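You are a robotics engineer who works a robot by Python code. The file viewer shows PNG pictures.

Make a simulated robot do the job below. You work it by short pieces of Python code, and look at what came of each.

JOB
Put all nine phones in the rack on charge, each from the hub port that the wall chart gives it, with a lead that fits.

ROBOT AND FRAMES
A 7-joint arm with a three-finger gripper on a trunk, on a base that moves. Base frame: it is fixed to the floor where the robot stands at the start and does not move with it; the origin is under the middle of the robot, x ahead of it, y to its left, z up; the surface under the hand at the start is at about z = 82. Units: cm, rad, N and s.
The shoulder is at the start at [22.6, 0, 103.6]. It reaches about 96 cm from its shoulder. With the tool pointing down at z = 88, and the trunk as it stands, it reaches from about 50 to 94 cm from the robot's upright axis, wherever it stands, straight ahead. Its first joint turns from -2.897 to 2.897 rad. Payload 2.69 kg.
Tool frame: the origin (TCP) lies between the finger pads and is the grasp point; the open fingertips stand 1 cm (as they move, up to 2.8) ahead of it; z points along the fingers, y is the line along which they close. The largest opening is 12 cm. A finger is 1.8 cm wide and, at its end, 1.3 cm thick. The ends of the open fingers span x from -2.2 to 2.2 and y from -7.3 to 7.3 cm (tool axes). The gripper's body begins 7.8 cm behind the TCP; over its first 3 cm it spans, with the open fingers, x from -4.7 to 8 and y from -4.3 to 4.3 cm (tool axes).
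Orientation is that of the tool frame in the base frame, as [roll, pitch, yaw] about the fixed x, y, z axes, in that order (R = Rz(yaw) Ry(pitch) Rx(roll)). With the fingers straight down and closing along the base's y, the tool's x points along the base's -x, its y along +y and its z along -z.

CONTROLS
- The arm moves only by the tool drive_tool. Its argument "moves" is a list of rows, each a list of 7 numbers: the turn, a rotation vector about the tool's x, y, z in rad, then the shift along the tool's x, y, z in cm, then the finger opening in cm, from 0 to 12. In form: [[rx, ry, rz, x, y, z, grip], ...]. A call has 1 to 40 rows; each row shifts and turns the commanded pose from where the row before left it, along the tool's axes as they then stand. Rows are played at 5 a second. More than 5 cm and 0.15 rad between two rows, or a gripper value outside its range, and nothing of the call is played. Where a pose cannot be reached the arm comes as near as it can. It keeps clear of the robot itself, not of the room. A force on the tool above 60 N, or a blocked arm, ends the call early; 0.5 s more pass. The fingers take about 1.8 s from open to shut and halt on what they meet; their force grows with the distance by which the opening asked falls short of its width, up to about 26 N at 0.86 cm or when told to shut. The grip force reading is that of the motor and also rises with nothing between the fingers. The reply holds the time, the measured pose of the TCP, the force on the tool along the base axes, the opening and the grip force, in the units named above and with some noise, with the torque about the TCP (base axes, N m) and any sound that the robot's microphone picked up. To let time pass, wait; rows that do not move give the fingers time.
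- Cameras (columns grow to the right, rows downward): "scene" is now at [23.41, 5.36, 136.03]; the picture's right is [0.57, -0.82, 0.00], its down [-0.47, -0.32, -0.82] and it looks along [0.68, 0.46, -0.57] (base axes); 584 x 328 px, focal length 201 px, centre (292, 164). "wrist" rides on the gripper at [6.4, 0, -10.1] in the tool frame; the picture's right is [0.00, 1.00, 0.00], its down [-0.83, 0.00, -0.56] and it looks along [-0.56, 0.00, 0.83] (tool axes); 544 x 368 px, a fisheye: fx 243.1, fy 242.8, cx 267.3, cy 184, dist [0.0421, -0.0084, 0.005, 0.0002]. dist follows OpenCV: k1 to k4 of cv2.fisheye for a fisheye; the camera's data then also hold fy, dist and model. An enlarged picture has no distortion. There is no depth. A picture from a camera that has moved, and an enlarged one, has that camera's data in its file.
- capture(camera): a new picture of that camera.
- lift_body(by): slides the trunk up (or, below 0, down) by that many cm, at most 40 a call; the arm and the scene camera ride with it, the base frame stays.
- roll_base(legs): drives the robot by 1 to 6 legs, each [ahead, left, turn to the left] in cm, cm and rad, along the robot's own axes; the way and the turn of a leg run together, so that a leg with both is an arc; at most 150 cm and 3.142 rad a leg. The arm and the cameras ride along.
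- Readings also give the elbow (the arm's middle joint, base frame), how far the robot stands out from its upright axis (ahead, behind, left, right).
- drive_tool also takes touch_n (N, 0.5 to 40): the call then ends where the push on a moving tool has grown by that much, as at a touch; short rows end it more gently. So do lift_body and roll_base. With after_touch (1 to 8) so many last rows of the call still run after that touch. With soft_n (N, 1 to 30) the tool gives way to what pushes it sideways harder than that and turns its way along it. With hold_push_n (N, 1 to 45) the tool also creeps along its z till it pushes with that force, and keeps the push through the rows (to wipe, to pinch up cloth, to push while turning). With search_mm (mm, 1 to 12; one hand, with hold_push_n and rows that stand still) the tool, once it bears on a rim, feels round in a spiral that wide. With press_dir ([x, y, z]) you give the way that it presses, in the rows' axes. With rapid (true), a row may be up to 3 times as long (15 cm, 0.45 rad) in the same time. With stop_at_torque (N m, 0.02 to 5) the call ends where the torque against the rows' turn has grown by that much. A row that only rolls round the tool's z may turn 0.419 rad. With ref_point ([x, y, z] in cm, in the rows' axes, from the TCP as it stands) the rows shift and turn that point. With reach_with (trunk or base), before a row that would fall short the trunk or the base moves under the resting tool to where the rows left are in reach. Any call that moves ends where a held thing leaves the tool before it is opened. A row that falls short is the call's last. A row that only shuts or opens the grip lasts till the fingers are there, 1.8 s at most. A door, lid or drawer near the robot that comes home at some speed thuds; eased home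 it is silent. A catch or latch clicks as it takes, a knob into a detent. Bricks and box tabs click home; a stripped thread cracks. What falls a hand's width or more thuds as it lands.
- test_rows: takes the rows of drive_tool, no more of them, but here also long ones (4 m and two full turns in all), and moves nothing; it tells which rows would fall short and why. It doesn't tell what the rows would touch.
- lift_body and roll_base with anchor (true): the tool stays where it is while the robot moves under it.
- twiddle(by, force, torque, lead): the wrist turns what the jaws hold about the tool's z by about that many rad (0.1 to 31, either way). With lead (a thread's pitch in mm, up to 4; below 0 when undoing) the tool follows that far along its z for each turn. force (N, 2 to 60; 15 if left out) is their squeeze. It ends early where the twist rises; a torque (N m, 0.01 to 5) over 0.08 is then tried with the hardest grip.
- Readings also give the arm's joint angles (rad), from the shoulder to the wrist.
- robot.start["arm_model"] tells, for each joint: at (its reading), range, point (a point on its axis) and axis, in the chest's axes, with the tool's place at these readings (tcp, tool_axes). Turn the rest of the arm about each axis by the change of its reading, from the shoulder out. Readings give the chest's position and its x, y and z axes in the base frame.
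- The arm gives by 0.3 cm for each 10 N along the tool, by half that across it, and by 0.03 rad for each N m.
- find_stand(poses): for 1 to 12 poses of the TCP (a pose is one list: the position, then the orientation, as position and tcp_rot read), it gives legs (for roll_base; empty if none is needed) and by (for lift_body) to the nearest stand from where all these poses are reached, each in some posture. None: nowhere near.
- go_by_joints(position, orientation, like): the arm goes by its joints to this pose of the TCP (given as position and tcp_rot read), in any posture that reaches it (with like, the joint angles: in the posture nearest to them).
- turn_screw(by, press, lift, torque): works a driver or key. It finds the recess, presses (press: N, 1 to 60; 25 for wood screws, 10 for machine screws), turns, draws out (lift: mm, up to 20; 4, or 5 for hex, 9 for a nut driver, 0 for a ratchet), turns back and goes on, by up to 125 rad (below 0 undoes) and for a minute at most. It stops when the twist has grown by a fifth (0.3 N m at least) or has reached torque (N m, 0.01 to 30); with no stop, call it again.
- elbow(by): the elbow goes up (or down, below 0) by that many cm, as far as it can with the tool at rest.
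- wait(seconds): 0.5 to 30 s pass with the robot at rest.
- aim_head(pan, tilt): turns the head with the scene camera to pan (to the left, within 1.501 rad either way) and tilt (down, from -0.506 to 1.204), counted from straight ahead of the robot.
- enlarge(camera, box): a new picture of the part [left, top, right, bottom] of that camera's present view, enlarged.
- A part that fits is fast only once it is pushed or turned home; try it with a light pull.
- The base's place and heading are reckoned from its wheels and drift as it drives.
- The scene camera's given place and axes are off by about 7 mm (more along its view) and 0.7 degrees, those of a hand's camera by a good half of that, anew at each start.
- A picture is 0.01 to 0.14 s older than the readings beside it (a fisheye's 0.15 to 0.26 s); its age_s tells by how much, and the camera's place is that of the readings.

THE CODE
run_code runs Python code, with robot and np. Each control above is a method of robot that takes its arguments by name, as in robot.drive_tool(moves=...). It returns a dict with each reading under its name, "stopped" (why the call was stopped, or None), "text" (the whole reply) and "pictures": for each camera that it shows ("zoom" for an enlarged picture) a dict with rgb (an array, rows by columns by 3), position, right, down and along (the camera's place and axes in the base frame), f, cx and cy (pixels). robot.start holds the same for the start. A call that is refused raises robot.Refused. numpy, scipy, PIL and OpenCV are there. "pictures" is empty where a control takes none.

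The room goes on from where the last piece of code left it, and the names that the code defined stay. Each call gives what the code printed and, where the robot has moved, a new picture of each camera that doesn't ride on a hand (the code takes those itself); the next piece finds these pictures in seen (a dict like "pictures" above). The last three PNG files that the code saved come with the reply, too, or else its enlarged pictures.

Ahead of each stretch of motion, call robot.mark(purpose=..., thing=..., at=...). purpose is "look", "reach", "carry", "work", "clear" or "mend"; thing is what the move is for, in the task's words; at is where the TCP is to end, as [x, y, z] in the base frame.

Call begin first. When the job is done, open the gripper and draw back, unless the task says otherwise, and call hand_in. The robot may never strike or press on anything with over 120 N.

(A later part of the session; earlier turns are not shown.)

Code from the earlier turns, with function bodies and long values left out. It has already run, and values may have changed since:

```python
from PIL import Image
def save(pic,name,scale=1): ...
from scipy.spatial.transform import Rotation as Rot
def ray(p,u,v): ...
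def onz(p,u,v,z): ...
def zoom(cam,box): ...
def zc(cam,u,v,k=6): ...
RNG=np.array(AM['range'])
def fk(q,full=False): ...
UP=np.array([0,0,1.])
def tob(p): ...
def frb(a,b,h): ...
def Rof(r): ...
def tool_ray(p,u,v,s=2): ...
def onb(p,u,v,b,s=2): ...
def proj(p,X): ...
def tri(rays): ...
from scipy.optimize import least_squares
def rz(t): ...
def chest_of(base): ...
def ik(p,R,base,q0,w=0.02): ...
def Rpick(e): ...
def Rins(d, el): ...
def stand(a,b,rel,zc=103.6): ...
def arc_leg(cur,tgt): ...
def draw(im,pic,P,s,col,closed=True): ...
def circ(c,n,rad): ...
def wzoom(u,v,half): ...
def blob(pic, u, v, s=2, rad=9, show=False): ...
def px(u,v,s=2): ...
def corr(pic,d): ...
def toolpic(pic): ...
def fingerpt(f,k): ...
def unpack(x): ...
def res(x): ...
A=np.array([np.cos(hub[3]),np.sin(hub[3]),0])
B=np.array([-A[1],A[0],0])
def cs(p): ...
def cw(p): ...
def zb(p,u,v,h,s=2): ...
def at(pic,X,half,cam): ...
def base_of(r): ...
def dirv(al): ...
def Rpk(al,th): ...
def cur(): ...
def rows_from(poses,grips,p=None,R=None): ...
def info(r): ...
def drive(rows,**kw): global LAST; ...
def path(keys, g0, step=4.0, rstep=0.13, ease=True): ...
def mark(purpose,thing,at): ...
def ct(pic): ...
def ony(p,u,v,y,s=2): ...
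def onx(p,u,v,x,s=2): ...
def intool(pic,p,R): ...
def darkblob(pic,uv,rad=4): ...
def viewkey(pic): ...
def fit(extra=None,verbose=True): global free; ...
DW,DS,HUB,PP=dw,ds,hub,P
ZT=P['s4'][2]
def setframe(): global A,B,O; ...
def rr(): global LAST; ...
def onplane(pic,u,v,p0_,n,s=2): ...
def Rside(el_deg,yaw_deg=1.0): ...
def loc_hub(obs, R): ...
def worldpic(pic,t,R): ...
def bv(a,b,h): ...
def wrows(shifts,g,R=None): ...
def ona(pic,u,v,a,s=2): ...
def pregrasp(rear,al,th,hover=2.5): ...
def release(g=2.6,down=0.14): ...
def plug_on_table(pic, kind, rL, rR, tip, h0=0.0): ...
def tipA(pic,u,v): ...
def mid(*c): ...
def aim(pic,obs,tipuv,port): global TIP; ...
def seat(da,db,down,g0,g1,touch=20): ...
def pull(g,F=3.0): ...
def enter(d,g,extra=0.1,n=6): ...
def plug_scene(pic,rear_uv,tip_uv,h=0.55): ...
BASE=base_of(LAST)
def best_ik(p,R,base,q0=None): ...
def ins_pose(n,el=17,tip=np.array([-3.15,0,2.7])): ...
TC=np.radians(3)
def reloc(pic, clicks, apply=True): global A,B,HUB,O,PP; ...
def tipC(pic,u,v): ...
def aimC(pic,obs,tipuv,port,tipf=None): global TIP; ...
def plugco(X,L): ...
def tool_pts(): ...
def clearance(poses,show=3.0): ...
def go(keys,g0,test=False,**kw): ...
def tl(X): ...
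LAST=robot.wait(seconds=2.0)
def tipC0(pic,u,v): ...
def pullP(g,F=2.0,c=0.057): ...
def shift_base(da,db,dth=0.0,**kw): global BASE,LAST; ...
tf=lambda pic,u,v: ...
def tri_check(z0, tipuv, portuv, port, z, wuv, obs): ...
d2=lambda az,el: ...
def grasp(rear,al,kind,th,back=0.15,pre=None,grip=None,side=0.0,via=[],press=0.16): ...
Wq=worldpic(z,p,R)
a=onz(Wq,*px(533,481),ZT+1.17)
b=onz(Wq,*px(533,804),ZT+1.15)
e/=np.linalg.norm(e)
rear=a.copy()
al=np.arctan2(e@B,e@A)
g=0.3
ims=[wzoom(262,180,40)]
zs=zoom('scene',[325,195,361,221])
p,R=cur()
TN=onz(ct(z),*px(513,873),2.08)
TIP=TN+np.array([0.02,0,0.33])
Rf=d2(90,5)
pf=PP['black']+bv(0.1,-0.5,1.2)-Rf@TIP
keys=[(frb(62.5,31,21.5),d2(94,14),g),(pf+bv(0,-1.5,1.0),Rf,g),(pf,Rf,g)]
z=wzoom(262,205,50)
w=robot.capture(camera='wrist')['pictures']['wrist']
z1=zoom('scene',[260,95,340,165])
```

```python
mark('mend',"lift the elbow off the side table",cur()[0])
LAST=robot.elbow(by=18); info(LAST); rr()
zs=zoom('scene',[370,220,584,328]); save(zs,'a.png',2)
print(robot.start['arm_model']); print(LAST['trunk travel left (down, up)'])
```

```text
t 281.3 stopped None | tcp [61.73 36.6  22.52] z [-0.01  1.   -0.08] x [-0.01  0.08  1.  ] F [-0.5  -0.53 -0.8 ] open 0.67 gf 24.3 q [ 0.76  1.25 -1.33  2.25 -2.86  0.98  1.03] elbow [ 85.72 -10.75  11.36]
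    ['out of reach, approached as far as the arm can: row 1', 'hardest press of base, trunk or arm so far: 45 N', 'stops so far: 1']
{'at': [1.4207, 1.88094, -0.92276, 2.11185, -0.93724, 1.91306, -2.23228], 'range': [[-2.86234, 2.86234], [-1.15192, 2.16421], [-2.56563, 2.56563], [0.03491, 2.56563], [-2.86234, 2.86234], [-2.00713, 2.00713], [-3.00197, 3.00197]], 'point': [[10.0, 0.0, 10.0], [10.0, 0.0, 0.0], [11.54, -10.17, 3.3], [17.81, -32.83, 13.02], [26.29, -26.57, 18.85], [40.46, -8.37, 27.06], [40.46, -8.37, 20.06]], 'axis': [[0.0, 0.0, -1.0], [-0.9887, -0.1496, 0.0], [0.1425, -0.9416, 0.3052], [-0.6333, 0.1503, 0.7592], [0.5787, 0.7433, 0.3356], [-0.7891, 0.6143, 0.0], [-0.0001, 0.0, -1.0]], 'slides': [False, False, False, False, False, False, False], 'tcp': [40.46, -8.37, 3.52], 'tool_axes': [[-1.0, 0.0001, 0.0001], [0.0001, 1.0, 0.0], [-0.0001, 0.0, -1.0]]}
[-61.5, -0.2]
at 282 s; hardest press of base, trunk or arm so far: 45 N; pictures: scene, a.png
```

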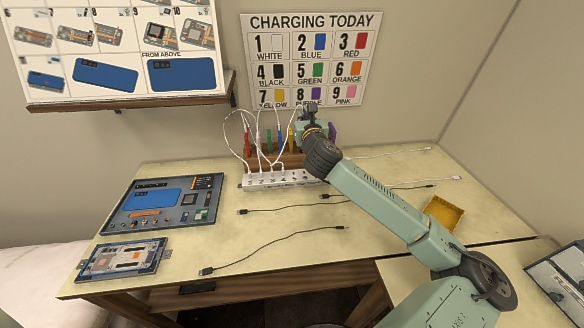

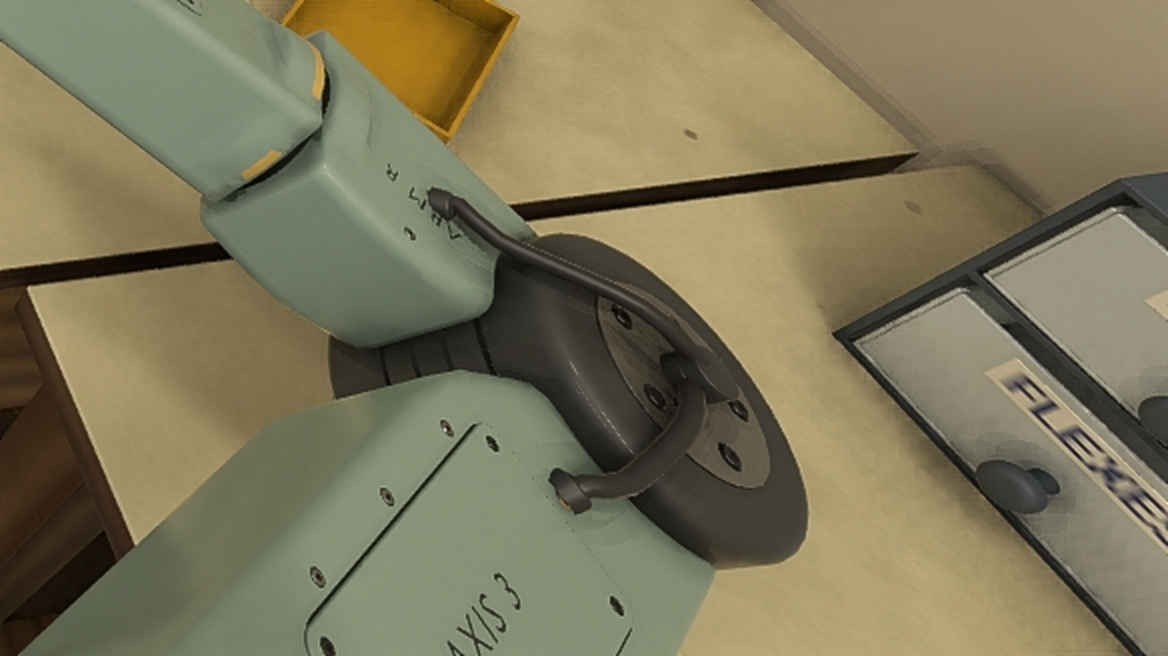

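```python
print(BASE, RNG)
AM=robot.start['arm_model']; Q0=np.array(AM['at']); PT=np.array(AM['point']); AX=np.array(AM['axis'])
def joints_at(q):
    Rr=np.eye(3); t=np.zeros(3); out=[]
    for i in range(7):
        out.append(Rr@PT[i]+t)
        Ri=Rot.from_rotvec(AX[i]/np.linalg.norm(AX[i])*(q[i]-Q0[i])).as_matrix()
        t=t+Rr@(PT[i]-Ri@PT[i]); Rr=Rr@Ri
    return np.array(out)
def elbow_of(q,base):
    c,Rc=chest_of(base); return tob(c+Rc@joints_at(q)[3])
q=np.array(LAST['joint angles']); BASE=base_of(LAST); print(elbow_of(q,BASE),tob(LAST['elbow']))
c,Rc=chest_of(BASE); print([tob(c+Rc@j) for j in joints_at(q)])
```

```text
(np.float64(26.341047491661396), np.float64(7.262393748871695), np.float64(0.4831924450102292), np.float64(103.84)) [[-2.86  2.86]
 [-1.15  2.16]
 [-2.57  2.57]
 [ 0.03  2.57]
 [-2.86  2.86]
 [-2.01  2.01]
 [-3.    3.  ]]
[ 85.84 -10.86  11.4 ] [ 85.72 -10.75  11.36]
[array([ 53.51, -23.32,  31.76]), array([ 53.51, -23.32,  21.76]), array([ 63.41, -20.59,  18.41]), array([ 85.84, -10.86,  11.4 ]), array([79.67, -1.3 , 15.34]), array([62.07, 13.07, 24.46]), array([62.01, 20.05, 23.88])]
at 282 s; hardest press of base, trunk or arm so far: 45 N; pictures: none, as the robot has not moved
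```

```python
def ik_elbow(p,R,base,q0,h=40,margin=0.05,w=0.02):
    c,Rc=chest_of(base); pl=Rc.T@(np.array(p)-c); Rl=Rc.T@R
    def f(q):
        pp,RR,pts,_=fk(q,True); return np.r_[10*(pp-pl),200*Rot.from_matrix(RR@Rl.T).as_rotvec(),w*(pts[3][2]+c[2]-ZT-h),0.01*(q-q0)]
    s=least_squares(f,np.clip(q0,RNG[:,0]+margin+.01,RNG[:,1]-margin-.01),bounds=(RNG[:,0]+margin,RNG[:,1]-margin))
    return s.x,np.linalg.norm(s.fun[:6])/10,elbow_of(s.x,base)
b0=tob([BASE[0],BASE[1],ZT]); rel=BASE[2]-np.arctan2(B[1],B[0])
for name in ('black','green','yellow','orange'):
  for (da,db) in ((0,0),(0,-8),(0,-15),(-8,0),(-15,0),(-15,-8)):
    o=[]
    for el in (5,10,17):
        Rf=d2(90,el); pfin=PP[name]-0.65*UP-Rf@TIP
        qq,e,eb=ik_elbow(pfin,Rf,stand(b0[0]+da,b0[1]+db,rel,BASE[3]),q); o.append('el%d: e%.2f h%.1f q5 %.2f q6 %.2f'%(el,e,eb[2],qq[4],qq[5]))
    print(name,(da,db),' | '.join(o))
```

```text
black (0, 0) el5: e0.86 h-6.9 q5 -2.81 q6 1.07 | el10: e0.06 h3.8 q5 -2.81 q6 1.06 | el17: e0.00 h39.7 q5 -2.81 q6 0.71
black (0, -8) el5: e1.05 h-2.8 q5 -2.81 q6 0.93 | el10: e0.11 h8.2 q5 -2.81 q6 0.92 | el17: e0.00 h39.4 q5 -2.78 q6 0.60
black (0, -15) el5: e1.00 h1.5 q5 -2.81 q6 0.80 | el10: e0.00 h15.8 q5 -2.81 q6 0.75 | el17: e0.00 h38.9 q5 -2.75 q6 0.47
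black (-8, 0) el5: e0.00 h8.2 q5 -2.81 q6 0.74 | el10: e0.00 h21.0 q5 -2.81 q6 0.68 | el17: e0.00 h36.7 q5 -2.81 q6 0.53
black (-15, 0) el5: e0.00 h15.8 q5 -2.81 q6 0.49 | el10: e0.00 h24.5 q5 -2.81 q6 0.46 | el17: e0.00 h35.7 q5 -2.81 q6 0.36
black (-15, -8) el5: e0.00 h16.6 q5 -2.81 q6 0.44 | el10: e0.00 h25.5 q5 -2.81 q6 0.40 | el17: e0.00 h36.0 q5 -2.81 q6 0.28
green (0, 0) el5: e2.71 h39.6 q5 -2.81 q6 1.14 | el10: e1.17 h38.8 q5 -2.81 q6 1.07 | el17: e0.00 h39.7 q5 -2.71 q6 0.98
green (0, -8) el5: e2.58 h39.2 q5 -2.81 q6 0.98 | el10: e1.02 h36.6 q5 -2.81 q6 0.93 | el17: e0.00 h39.3 q5 -2.69 q6 0.83
green (0, -15) el5: e2.30 h38.8 q5 -2.81 q6 0.83 | el10: e0.74 h34.5 q5 -2.81 q6 0.80 | el17: e0.00 h38.9 q5 -2.65 q6 0.67
green (-8, 0) el5: e1.89 h-6.8 q5 -2.81 q6 1.08 | el10: e0.87 h8.8 q5 -2.81 q6 1.07 | el17: e0.00 h39.7 q5 -2.80 q6 0.80
green (-15, 0) el5: e0.00 h-3.7 q5 -2.81 q6 0.96 | el10: e0.00 h14.4 q5 -2.81 q6 0.85 | el17: e0.00 h36.7 q5 -2.81 q6 0.65
green (-15, -8) el5: e0.11 h-4.5 q5 -2.81 q6 0.92 | el10: e0.00 h16.5 q5 -2.81 q6 0.76 | el17: e0.00 h37.8 q5 -2.81 q6 0.54
yellow (0, 0) el5: e2.02 h-6.5 q5 -2.81 q6 1.08 | el10: e0.95 h10.1 q5 -2.81 q6 1.07 | el17: e0.00 h39.7 q5 -2.79 q6 0.81
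yellow (0, -8) el5: e2.08 h-1.3 q5 -2.81 q6 0.94 | el10: e0.85 h14.3 q5 -2.81 q6 0.93 | el17: e0.00 h39.3 q5 -2.77 q6 0.68
yellow (0, -15) el5: e1.93 h3.7 q5 -2.81 q6 0.80 | el10: e0.59 h17.2 q5 -2.81 q6 0.80 | el17: e0.00 h38.9 q5 -2.73 q6 0.54
yellow (-8, 0) el5: e0.00 h-1.6 q5 -2.81 q6 0.92 | el10: e0.00 h15.4 q5 -2.81 q6 0.83 | el17: e0.00 h36.6 q5 -2.81 q6 0.64
yellow (-15, 0) el5: e0.00 h11.4 q5 -2.81 q6 0.62 | el10: e0.00 h21.7 q5 -2.81 q6 0.58 | el17: e0.00 h35.2 q5 -2.81 q6 0.46
yellow (-15, -8) el5: e0.00 h12.3 q5 -2.81 q6 0.56 | el10: e0.00 h23.0 q5 -2.81 q6 0.51 | el17: e0.00 h35.9 q5 -2.81 q6 0.38
orange (0, 0) el5: e0.00 h6.3 q5 -2.81 q6 0.76 | el10: e0.00 h19.2 q5 -2.81 q6 0.71 | el17: e0.00 h35.7 q5 -2.81 q6 0.56
orange (0, -8) el5: e0.00 h7.1 q5 -2.81 q6 0.69 | el10: e0.00 h20.8 q5 -2.81 q6 0.62 | el17: e0.00 h36.6 q5 -2.81 q6 0.46
orange (0, -15) el5: e0.00 h9.9 q5 -2.81 q6 0.59 | el10: e0.00 h23.3 q5 -2.81 q6 0.51 | el17: e0.00 h36.9 q5 -2.81 q6 0.34
orange (-8, 0) el5: e0.00 h15.3 q5 -2.81 q6 0.48 | el10: e0.00 h23.8 q5 -2.81 q6 0.45 | el17: e0.00 h34.8 q5 -2.81 q6 0.35
orange (-15, 0) el5: e0.00 h19.5 q5 -2.81 q6 0.26 | el10: e0.00 h26.0 q5 -2.81 q6 0.24 | el17: e0.00 h34.5 q5 -2.81 q6 0.16
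orange (-15, -8) el5: e0.00 h20.2 q5 -2.81 q6 0.22 | el10: e0.00 h26.5 q5 -2.81 q6 0.19 | el17: e0.00 h34.4 q5 -2.81 q6 0.10
at 282 s; hardest press of base, trunk or arm so far: 45 N; pictures: none, as the robot has not moved
```

```python
print(LAST['stands out'], LAST['robot x, y, heading'], LAST['head pan, tilt'])
for (da,db,dr) in ((-8,0,0),(-10,0,0),(-12,0,0),(-10,-3,0),(0,0,0.4),(0,0,0.55),(-5,0,0.25)):
    o=[]
    for el in (6,8,9,10,12):
        Rf=d2(90,el); pfin=PP['black']-0.65*UP-Rf@TIP
        qq,e,eb=ik_elbow(pfin,Rf,stand(b0[0]+da,b0[1]+db,rel+dr,BASE[3]),q,margin=0.01); o.append('el%d: e%.2f eb(%.0f,%.0f,%.1f)'%(el,e,*eb))
    print((da,db,dr),' | '.join(o))
s=robot.capture(camera='scene')['pictures']['scene']; save(s,'a.png',2)
Sq=cs(s)
for h in (-10,-20,-30): print(h,zb(Sq,150,495,h),zb(Sq,215,650,h),zb(Sq,60,620,h))
st=robot.start['pictures']; print(st.keys())
save(st['scene'],'b.png',2)
```

```text
[81.3, 30.6, 30.6, 30.6] [25.98, 7.32, 0.484] [0.421, 0.723]
(-8, 0, 0) el6: e0.00 eb(80,-16,13.1) | el8: e0.00 eb(81,-16,18.1) | el9: e0.00 eb(81,-16,20.6) | el10: e0.00 eb(81,-15,23.2) | el12: e0.00 eb(80,-15,28.0)
(-10, 0, 0) el6: e0.00 eb(78,-17,15.1) | el8: e0.00 eb(79,-17,19.5) | el9: e0.00 eb(79,-17,21.8) | el10: e0.00 eb(79,-16,24.0) | el12: e0.00 eb(78,-16,28.3)
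(-12, 0, 0) el6: e0.00 eb(77,-18,16.7) | el8: e0.00 eb(77,-18,20.7) | el9: e0.00 eb(77,-18,22.7) | el10: e0.00 eb(77,-17,24.7) | el12: e0.00 eb(76,-17,28.5)
(-10, -3, 0) el6: e0.00 eb(78,-17,15.3) | el8: e0.00 eb(78,-17,19.8) | el9: e0.00 eb(78,-17,22.1) | el10: e0.00 eb(78,-17,24.3) | el12: e0.00 eb(78,-16,28.6)
(0, 0, 0.4) el6: e0.00 eb(80,-16,13.5) | el8: e0.00 eb(81,-16,18.3) | el9: e0.00 eb(81,-15,20.7) | el10: e0.00 eb(81,-15,23.1) | el12: e0.00 eb(80,-15,27.7)
(0, 0, 0.55) el6: e0.00 eb(77,-17,16.5) | el8: e0.00 eb(78,-17,20.4) | el9: e0.00 eb(78,-17,22.4) | el10: e0.00 eb(78,-17,24.4) | el12: e0.00 eb(77,-17,28.2)
(-5, 0, 0.25) el6: e0.00 eb(79,-17,15.2) | el8: e0.00 eb(79,-17,19.5) | el9: e0.00 eb(79,-16,21.7) | el10: e0.00 eb(79,-16,23.8) | el12: e0.00 eb(79,-16,28.1)
-10 [-14.48  19.4  -10.  ] [  7.04  -3.24 -10.  ] [-14.68   2.58 -10.  ]
-20 [-24.91  25.65 -20.  ] [  0.02  -0.59 -20.  ] [-25.14   6.16 -20.  ]
-30 [-35.35  31.9  -30.  ] [ -6.99   2.07 -30.  ] [-35.61   9.74 -30.  ]
dict_keys(['scene', 'wrist'])
at 282 s; hardest press of base, trunk or arm so far: 45 N; pictures: a.png, b.png
```

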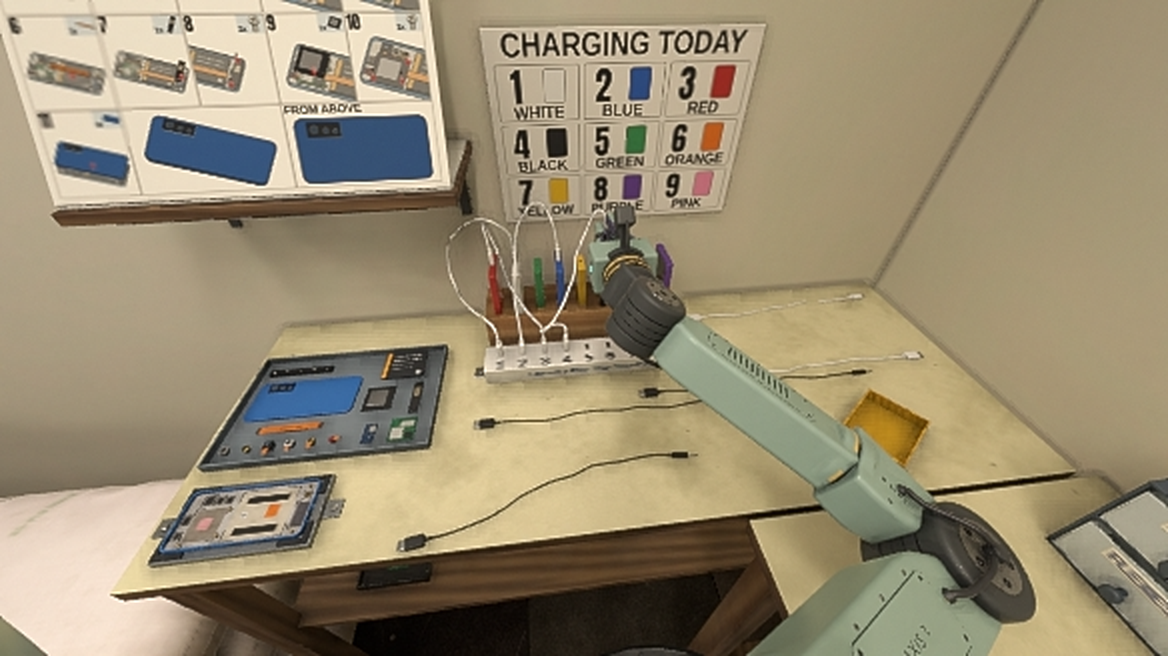

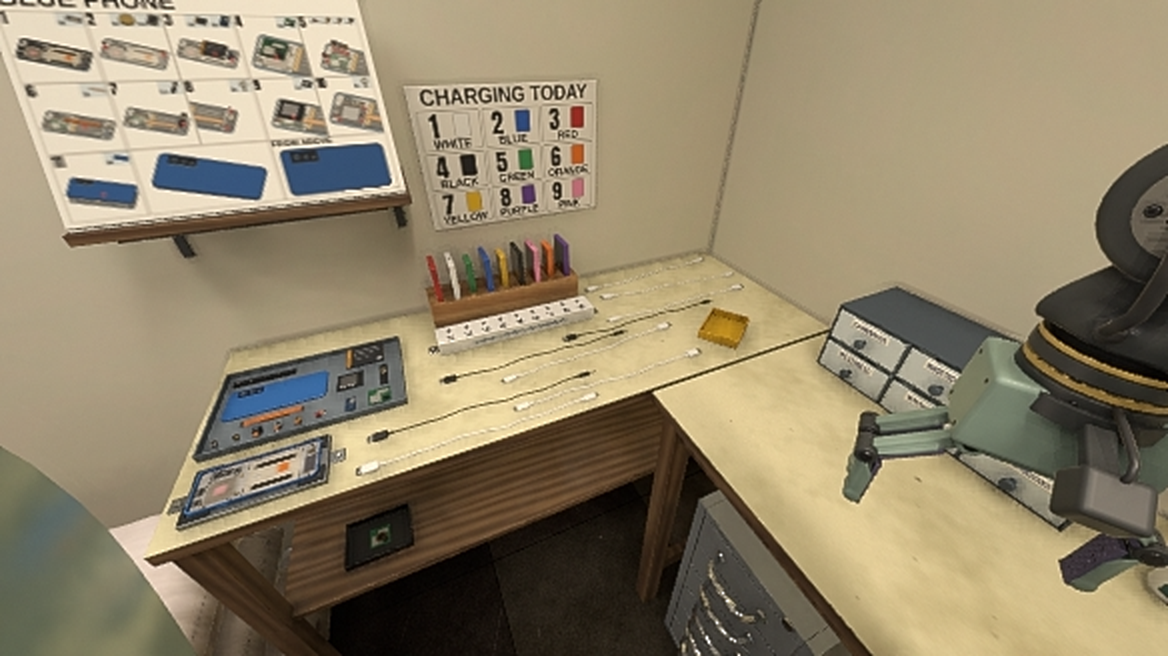

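```python
p,R=cur(); Rf=d2(90,9); tipw=p+R@TIP
drive(rows_from([(tipw-d2(90,7)@TIP,d2(90,7)),(tipw-Rf@TIP,Rf)],[g,g]))
LAST=robot.elbow(by=10); info(LAST)
if tob(LAST['elbow'])[2]>14:
    shift_base(-10,0,anchor=True)
    LAST=robot.elbow(by=8); info(LAST); rr()
z=wzoom(262,215,50); save(z,'b.png',2)
```

```text
t 282.6 stopped None | tcp [61.85 36.87 22.65] z [ 0.    0.99 -0.16] x [0.   0.16 0.99] F [-0.67 -0.05  0.3 ] open 0.67 gf 24.2 q [ 0.73  1.31 -1.3   2.23 -2.75  1.04  1.02] elbow [85.98 -9.89 13.59]
    ["joints allow a turn about the tool's z of: [2.793, -4.712]", 'hardest press of base, trunk or arm so far: 45 N', 'stops so far: 1']
t 283.7 stopped None | tcp [61.86 36.87 22.62] z [ 0.    0.99 -0.16] x [0.   0.16 0.99] F [-0.27 -0.51 -0.9 ] open 0.67 gf 23.7 q [ 0.79  1.58 -1.44  2.23 -2.78  0.93  1.33] elbow [ 87.67 -11.81  22.75]
    ['hardest press of base, trunk or arm so far: 45 N', 'stops so far: 1']
t 286.2 stopped None | tcp [62.05 36.76 22.61] z [ 0.    0.99 -0.16] x [0.   0.16 0.99] F [ 0.36  0.57 -0.7 ] open 0.67 gf 24.5 q [ 0.98  1.61 -1.47  2.12 -2.69  0.64  1.24] elbow [ 79.36 -18.37  23.46]
    ['hardest press of base, trunk or arm so far: 45 N', 'stops so far: 1']
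base [ 32.05 -42.41   0.  ] -0.5466119035211991
t 287.2 stopped None | tcp [62.23 36.78 22.74] z [-0.    0.99 -0.16] x [0.   0.16 0.99] F [-0.34 -0.79 -0.1 ] open 0.67 gf 23.8 q [ 0.99  1.81 -1.57  2.12 -2.84  0.57  1.56] elbow [ 78.82 -18.5   30.66]
    ['hardest press of base, trunk or arm so far: 45 N', 'stops so far: 1']
at 288 s; hardest press of base, trunk or arm so far: 45 N; pictures: scene, b.png
```

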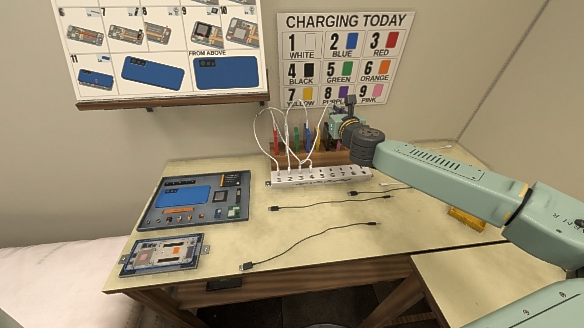

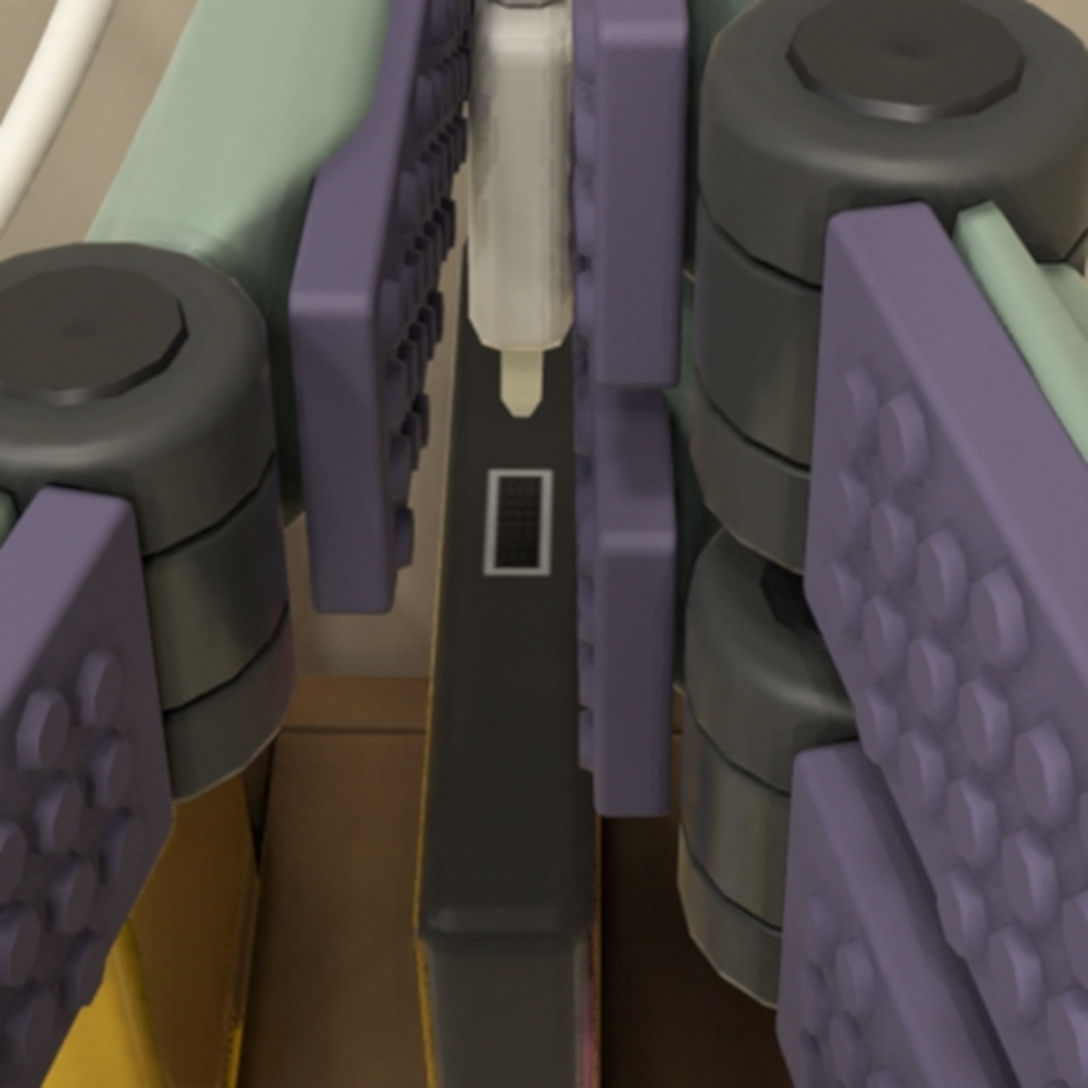

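```python
p,R=cur(); Wq=worldpic(z,p,R)
S=onz(Wq,*px(518.5,522),PP['black'][2]); print('socket by reading',tob(S),'model',tob(PP['black']))
cs_=[onz(Wq,*px(*c),PP['black'][2]) for c in ((486,469),(553,469),(484,576),(551,576))]; print(np.linalg.norm(cs_[0]-cs_[1]),np.linalg.norm(cs_[0]-cs_[2]), tob(cs_[0])-tob(cs_[2]))
TN=onz(ct(z),*px(521,417),2.08); TIP=TN+np.array([0.02,0,0.33]); tip=p+R@TIP; d=tob(S)-tob(tip); print(TIP,d)
mark('work',"port 4's lead into the black phone",p+bv(*d)-0.65*UP)
dd=d+np.array([0,-0.1,0.7])
drive(wrows([dd*0.3,dd*0.4,dd*0.3],g)); rr()
z=wzoom(262,205,50); save(z,'b.png',2)
z1=zoom('scene',[300,108,350,148]); save(z1,'a.png',2)
```

```text
socket by reading [62.03 40.63 15.73] model [61.78 40.39 15.73]
0.541768551249336 1.0947568207663165 [-0.03  1.09  0.  ]
[-2.96 -0.04  2.41] [-0.16  1.94 -3.72]
t 288.8 stopped None | tcp [62.08 38.66 19.83] z [ 0.    0.99 -0.16] x [-0.    0.16  0.99] F [-0.41  0.1   0.8 ] open 0.67 gf 24.3 q [ 0.93  1.67 -1.58  2.07 -2.86  0.6   1.44] elbow [ 78.98 -16.36  25.28]
    ["joints allow a turn about the tool's z of: [3.665, -4.363]", 'hardest press of base, trunk or arm so far: 45 N', 'stops so far: 1']
at 289 s; hardest press of base, trunk or arm so far: 45 N; pictures: scene, b.png, a.png
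```

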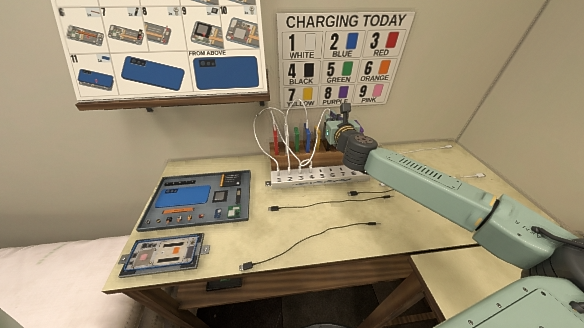

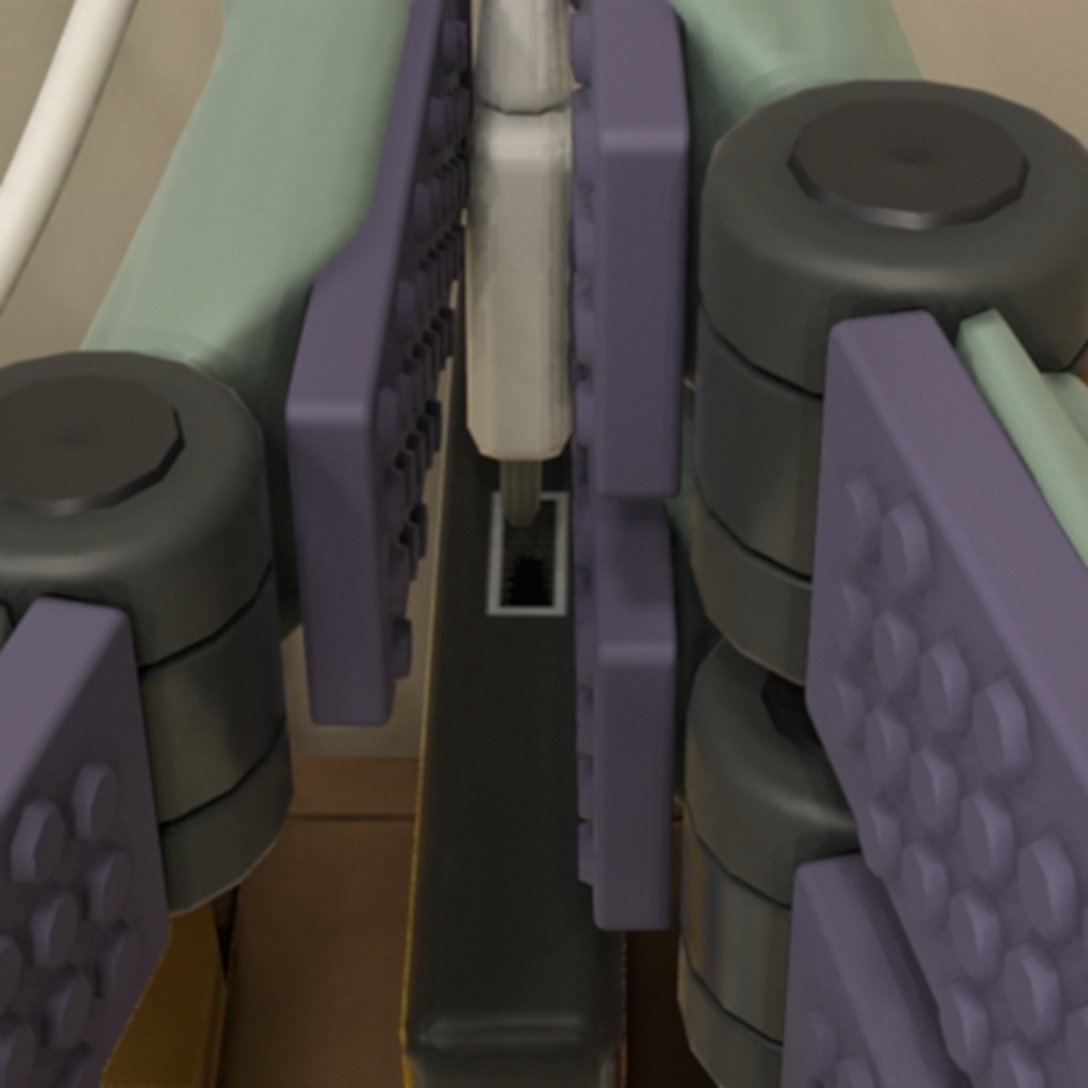

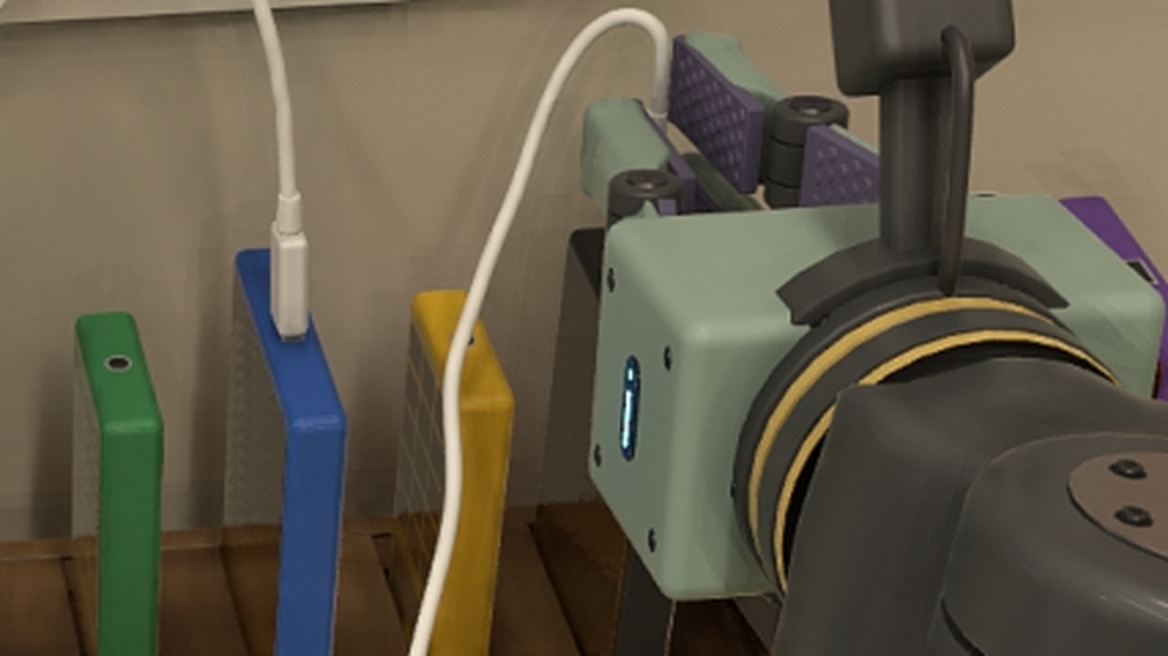

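```python
p,R=cur(); Wq=worldpic(z,p,R)
cs_=[onz(Wq,*px(*c),PP['black'][2]) for c in ((493,492),(569,492),(487,615),(567,615))]; S=np.mean(cs_,0); print(tob(S),np.linalg.norm(cs_[0]-cs_[1]),np.linalg.norm(cs_[0]-cs_[2]), tob(cs_[0])-tob(cs_[2]))
tip=p+R@TIP; d=tob(S)-tob(tip); print(d)
r=drive(wrows([(d[0],d[1],d[2]*0.3),(0,0,d[2]*0.7+0.2)]+[(0,0,-0.08)]*6,g),touch_n=2.5); rr()
z=wzoom(262,205,50); save(z,'b.png',2)
```

```text
[62.09 40.75 15.73] 0.5117350772251961 1.0770217005381773 [0.   1.08 0.  ]
[ 0.03  0.2  -0.8 ]
t 290.8 stopped stopped in row 5: the force on the tool changed by as much as was asked; the commanded pose now lies on the row's line, as far along as the tool got | tcp [62.02 38.88 19.45] z [ 0.    0.99 -0.16] x [0.   0.16 0.99] F [0.09 0.63 0.8 ] open 0.67 gf 24.3 q [ 0.93  1.58 -1.54  2.07 -2.82  0.62  1.31] elbow [ 79.36 -16.28  22.58]
    ["joints allow a turn about the tool's z of: [3.665, -4.363]", 'hardest press of base, trunk or arm so far: 45 N', 'stops so far: 1', "stopped in row 5: the force on the tool changed by as much as was asked; the commanded pose now lies on the row's line, as far along as the tool got"]
at 291 s; hardest press of base, trunk or arm so far: 45 N; pictures: scene, b.png
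```

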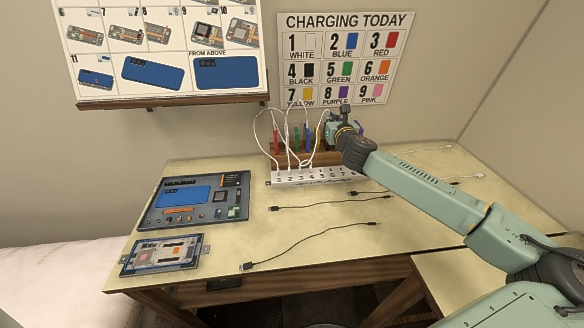

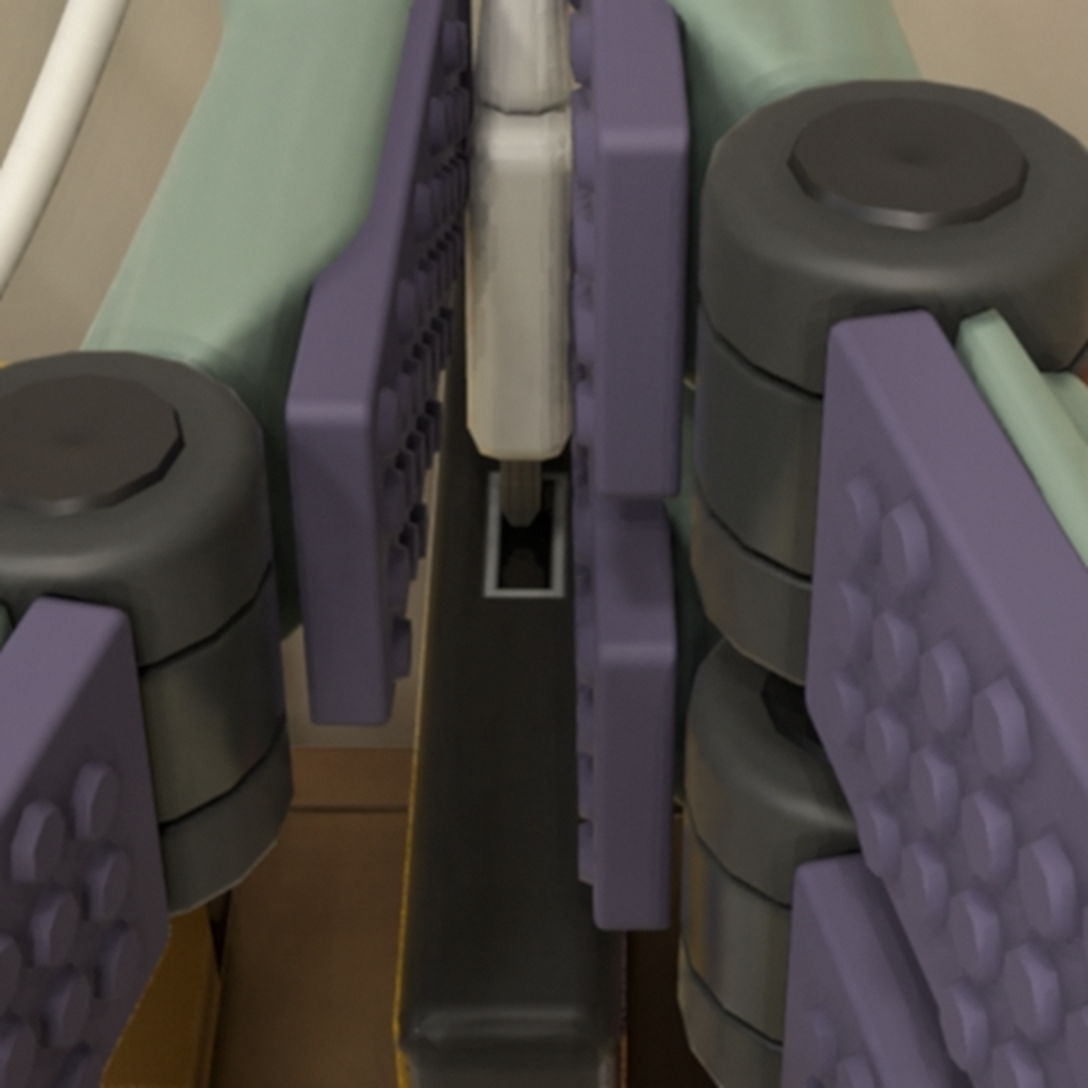

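```python
info(LAST)
p,R=cur(); Wq=worldpic(z,p,R)
cs_=[onz(Wq,*px(*c),PP['black'][2]) for c in ((490,472),(566,472),(484,598),(565,598))]; S=np.mean(cs_,0); print(tob(S),np.linalg.norm(cs_[0]-cs_[1]),np.linalg.norm(cs_[0]-cs_[2]))
print(tob(S)-tob(p+R@TIP))
for hh in (0,0.15,0.3,0.45): print(hh,tob(onz(Wq,*px(521,527),PP['black'][2]+hh))-tob(S))
z2=wzoom(262,205,14); save(z2,'b.png',2)
z1=zoom('scene',[315,118,339,136]); save(z1,'a.png',2)
```

```text
t 291.3 stopped None | tcp [62.07 38.9  19.29] z [ 0.    0.99 -0.16] x [0.   0.16 0.99] F [-0.51 -0.31  0.6 ] open 0.67 gf 24.1 q [ 0.93  1.59 -1.54  2.07 -2.81  0.62  1.31] elbow [ 79.19 -15.9   22.65]
    ['mean force: [-0.26, 0.32, -0.17]', 'hardest press of base, trunk or arm so far: 45 N', 'stops so far: 1']
[62.06 40.69 15.73] 0.49353687874207547 1.0699347340478367
[ 0.03 -0.12 -0.26]
0 [-0.03  0.06  0.  ]
0.15 [-0.03 -0.08  0.15]
0.3 [-0.02 -0.22  0.3 ]
0.45 [-0.02 -0.35  0.45]
at 291 s; hardest press of base, trunk or arm so far: 45 N; pictures: b.png, a.png
```

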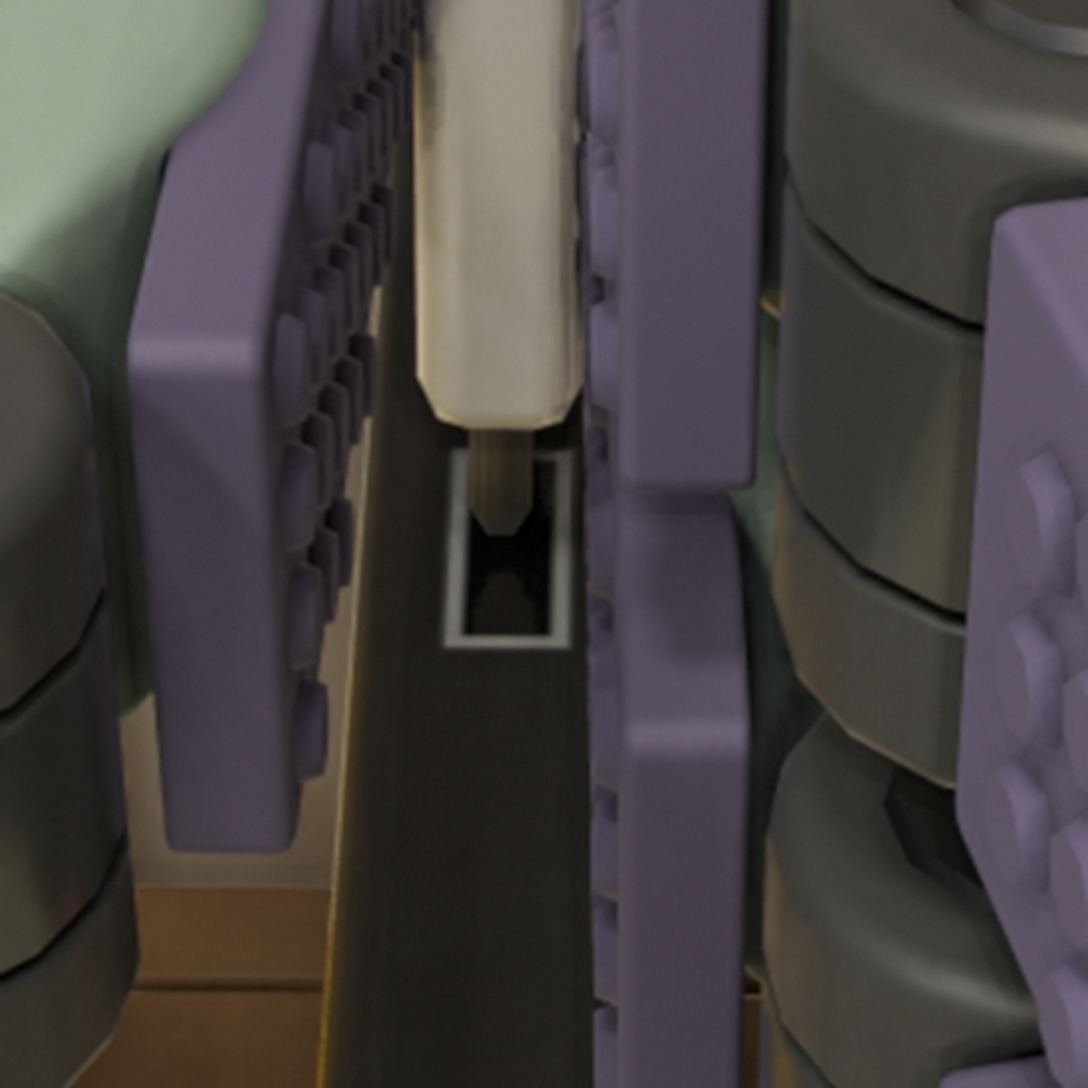

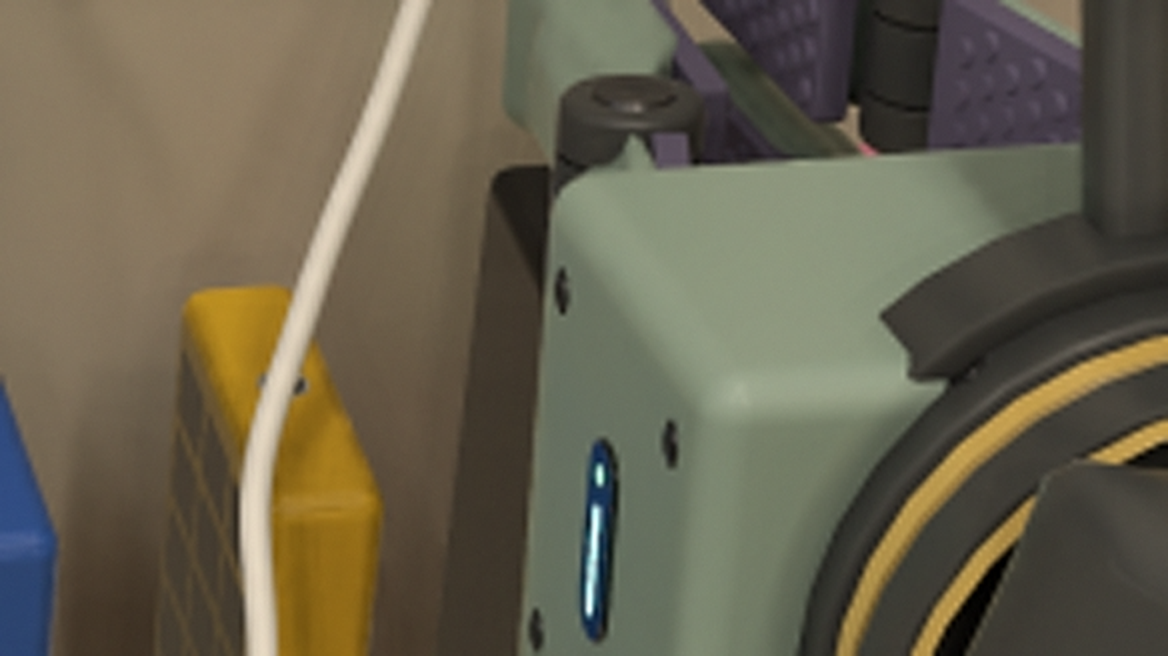

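```python
r=drive(wrows([(0.01,-0.05,0.1),(0.02,-0.25,0),(0,0,0)]+[(0,-0.01,-0.09)]*6+[(0,0,0)],g),touch_n=3); rr(); info(LAST)
z2=wzoom(262,205,30); save(z2,'b.png',2)
```

```text
t 293.8 stopped stopped in row 10: the force on the tool changed by as much as was asked; the commanded pose now lies on the row's line, as far along as the tool got | tcp [62.18 38.46 19.11] z [ 0.    0.99 -0.16] x [0.   0.16 0.99] F [ 0.03 -0.45  1.  ] open 0.67 gf 23.7 q [ 0.93  1.44 -1.46  2.08 -2.73  0.67  1.09] elbow [ 79.02 -16.11  17.11]
    ["joints allow a turn about the tool's z of: [3.665, -4.363]", 'hardest press of base, trunk or arm so far: 45 N', 'stops so far: 1', "stopped in row 10: the force on the tool changed by as much as was asked; the commanded pose now lies on the row's line, as far along as the tool got"]
t 294.3 stopped None | tcp [62.18 38.46 19.11] z [ 0.    0.99 -0.16] x [0.   0.16 0.99] F [-0.55  0.14  0.9 ] open 0.67 gf 24.3 q [ 0.93  1.44 -1.46  2.08 -2.73  0.67  1.1 ] elbow [ 79.02 -16.11  17.11]
    ['mean force: [-0.07, 0.33, 0.01]', 'hardest press of base, trunk or arm so far: 45 N', 'stops so far: 1']
at 294 s; hardest press of base, trunk or arm so far: 45 N; pictures: scene, b.png
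```

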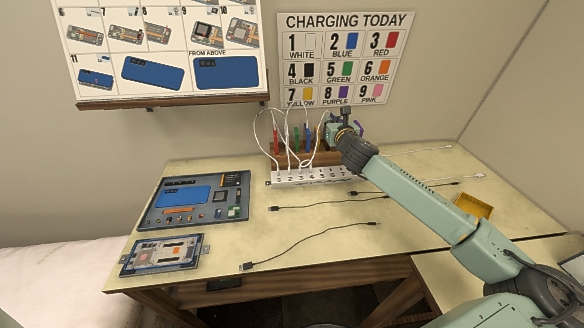

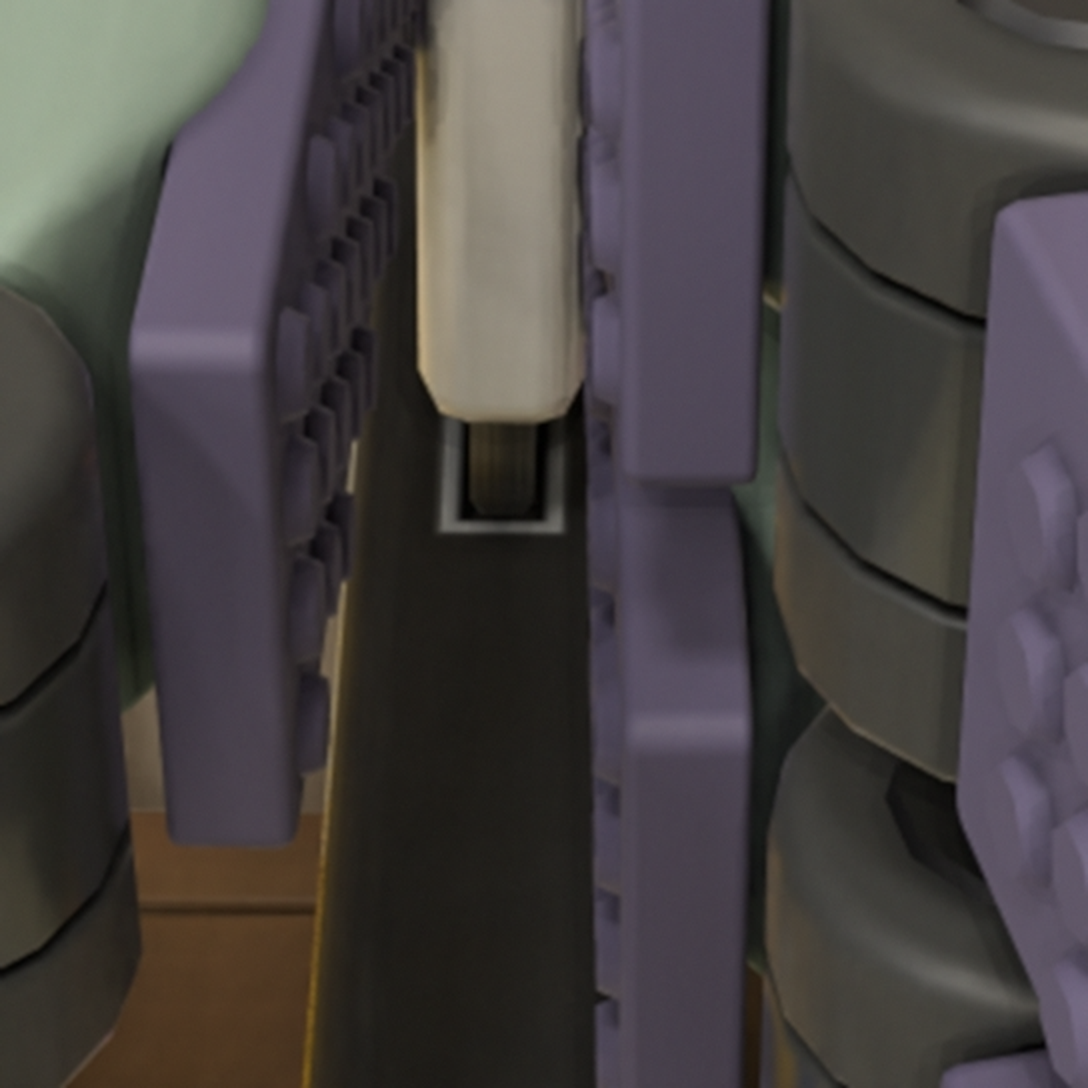

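```python
rows=wrows([(0,-0.09,-0.14)]*2+[(0,-0.04,-0.15)]*2+[(0,0,-0.16)]*3,g)
r=drive(rows,touch_n=14)
z2=wzoom(262,205,30); save(z2,'b.png',2)
```

```text
t 296.2 stopped None | tcp [62.13 38.17 18.74] z [-0.    0.99 -0.14] x [-0.    0.14  0.99] F [0.25 2.49 7.2 ] open 0.67 gf 24.2 q [ 0.93  1.41 -1.47  2.08 -2.76  0.67  1.09] elbow [ 79.01 -16.46  16.71]
    ["joints allow a turn about the tool's z of: [3.142, -4.363]", 'heard: snap', 'hardest press of base, trunk or arm so far: 45 N', 'stops so far: 1']
at 296 s; hardest press of base, trunk or arm so far: 45 N; pictures: scene, b.png
```

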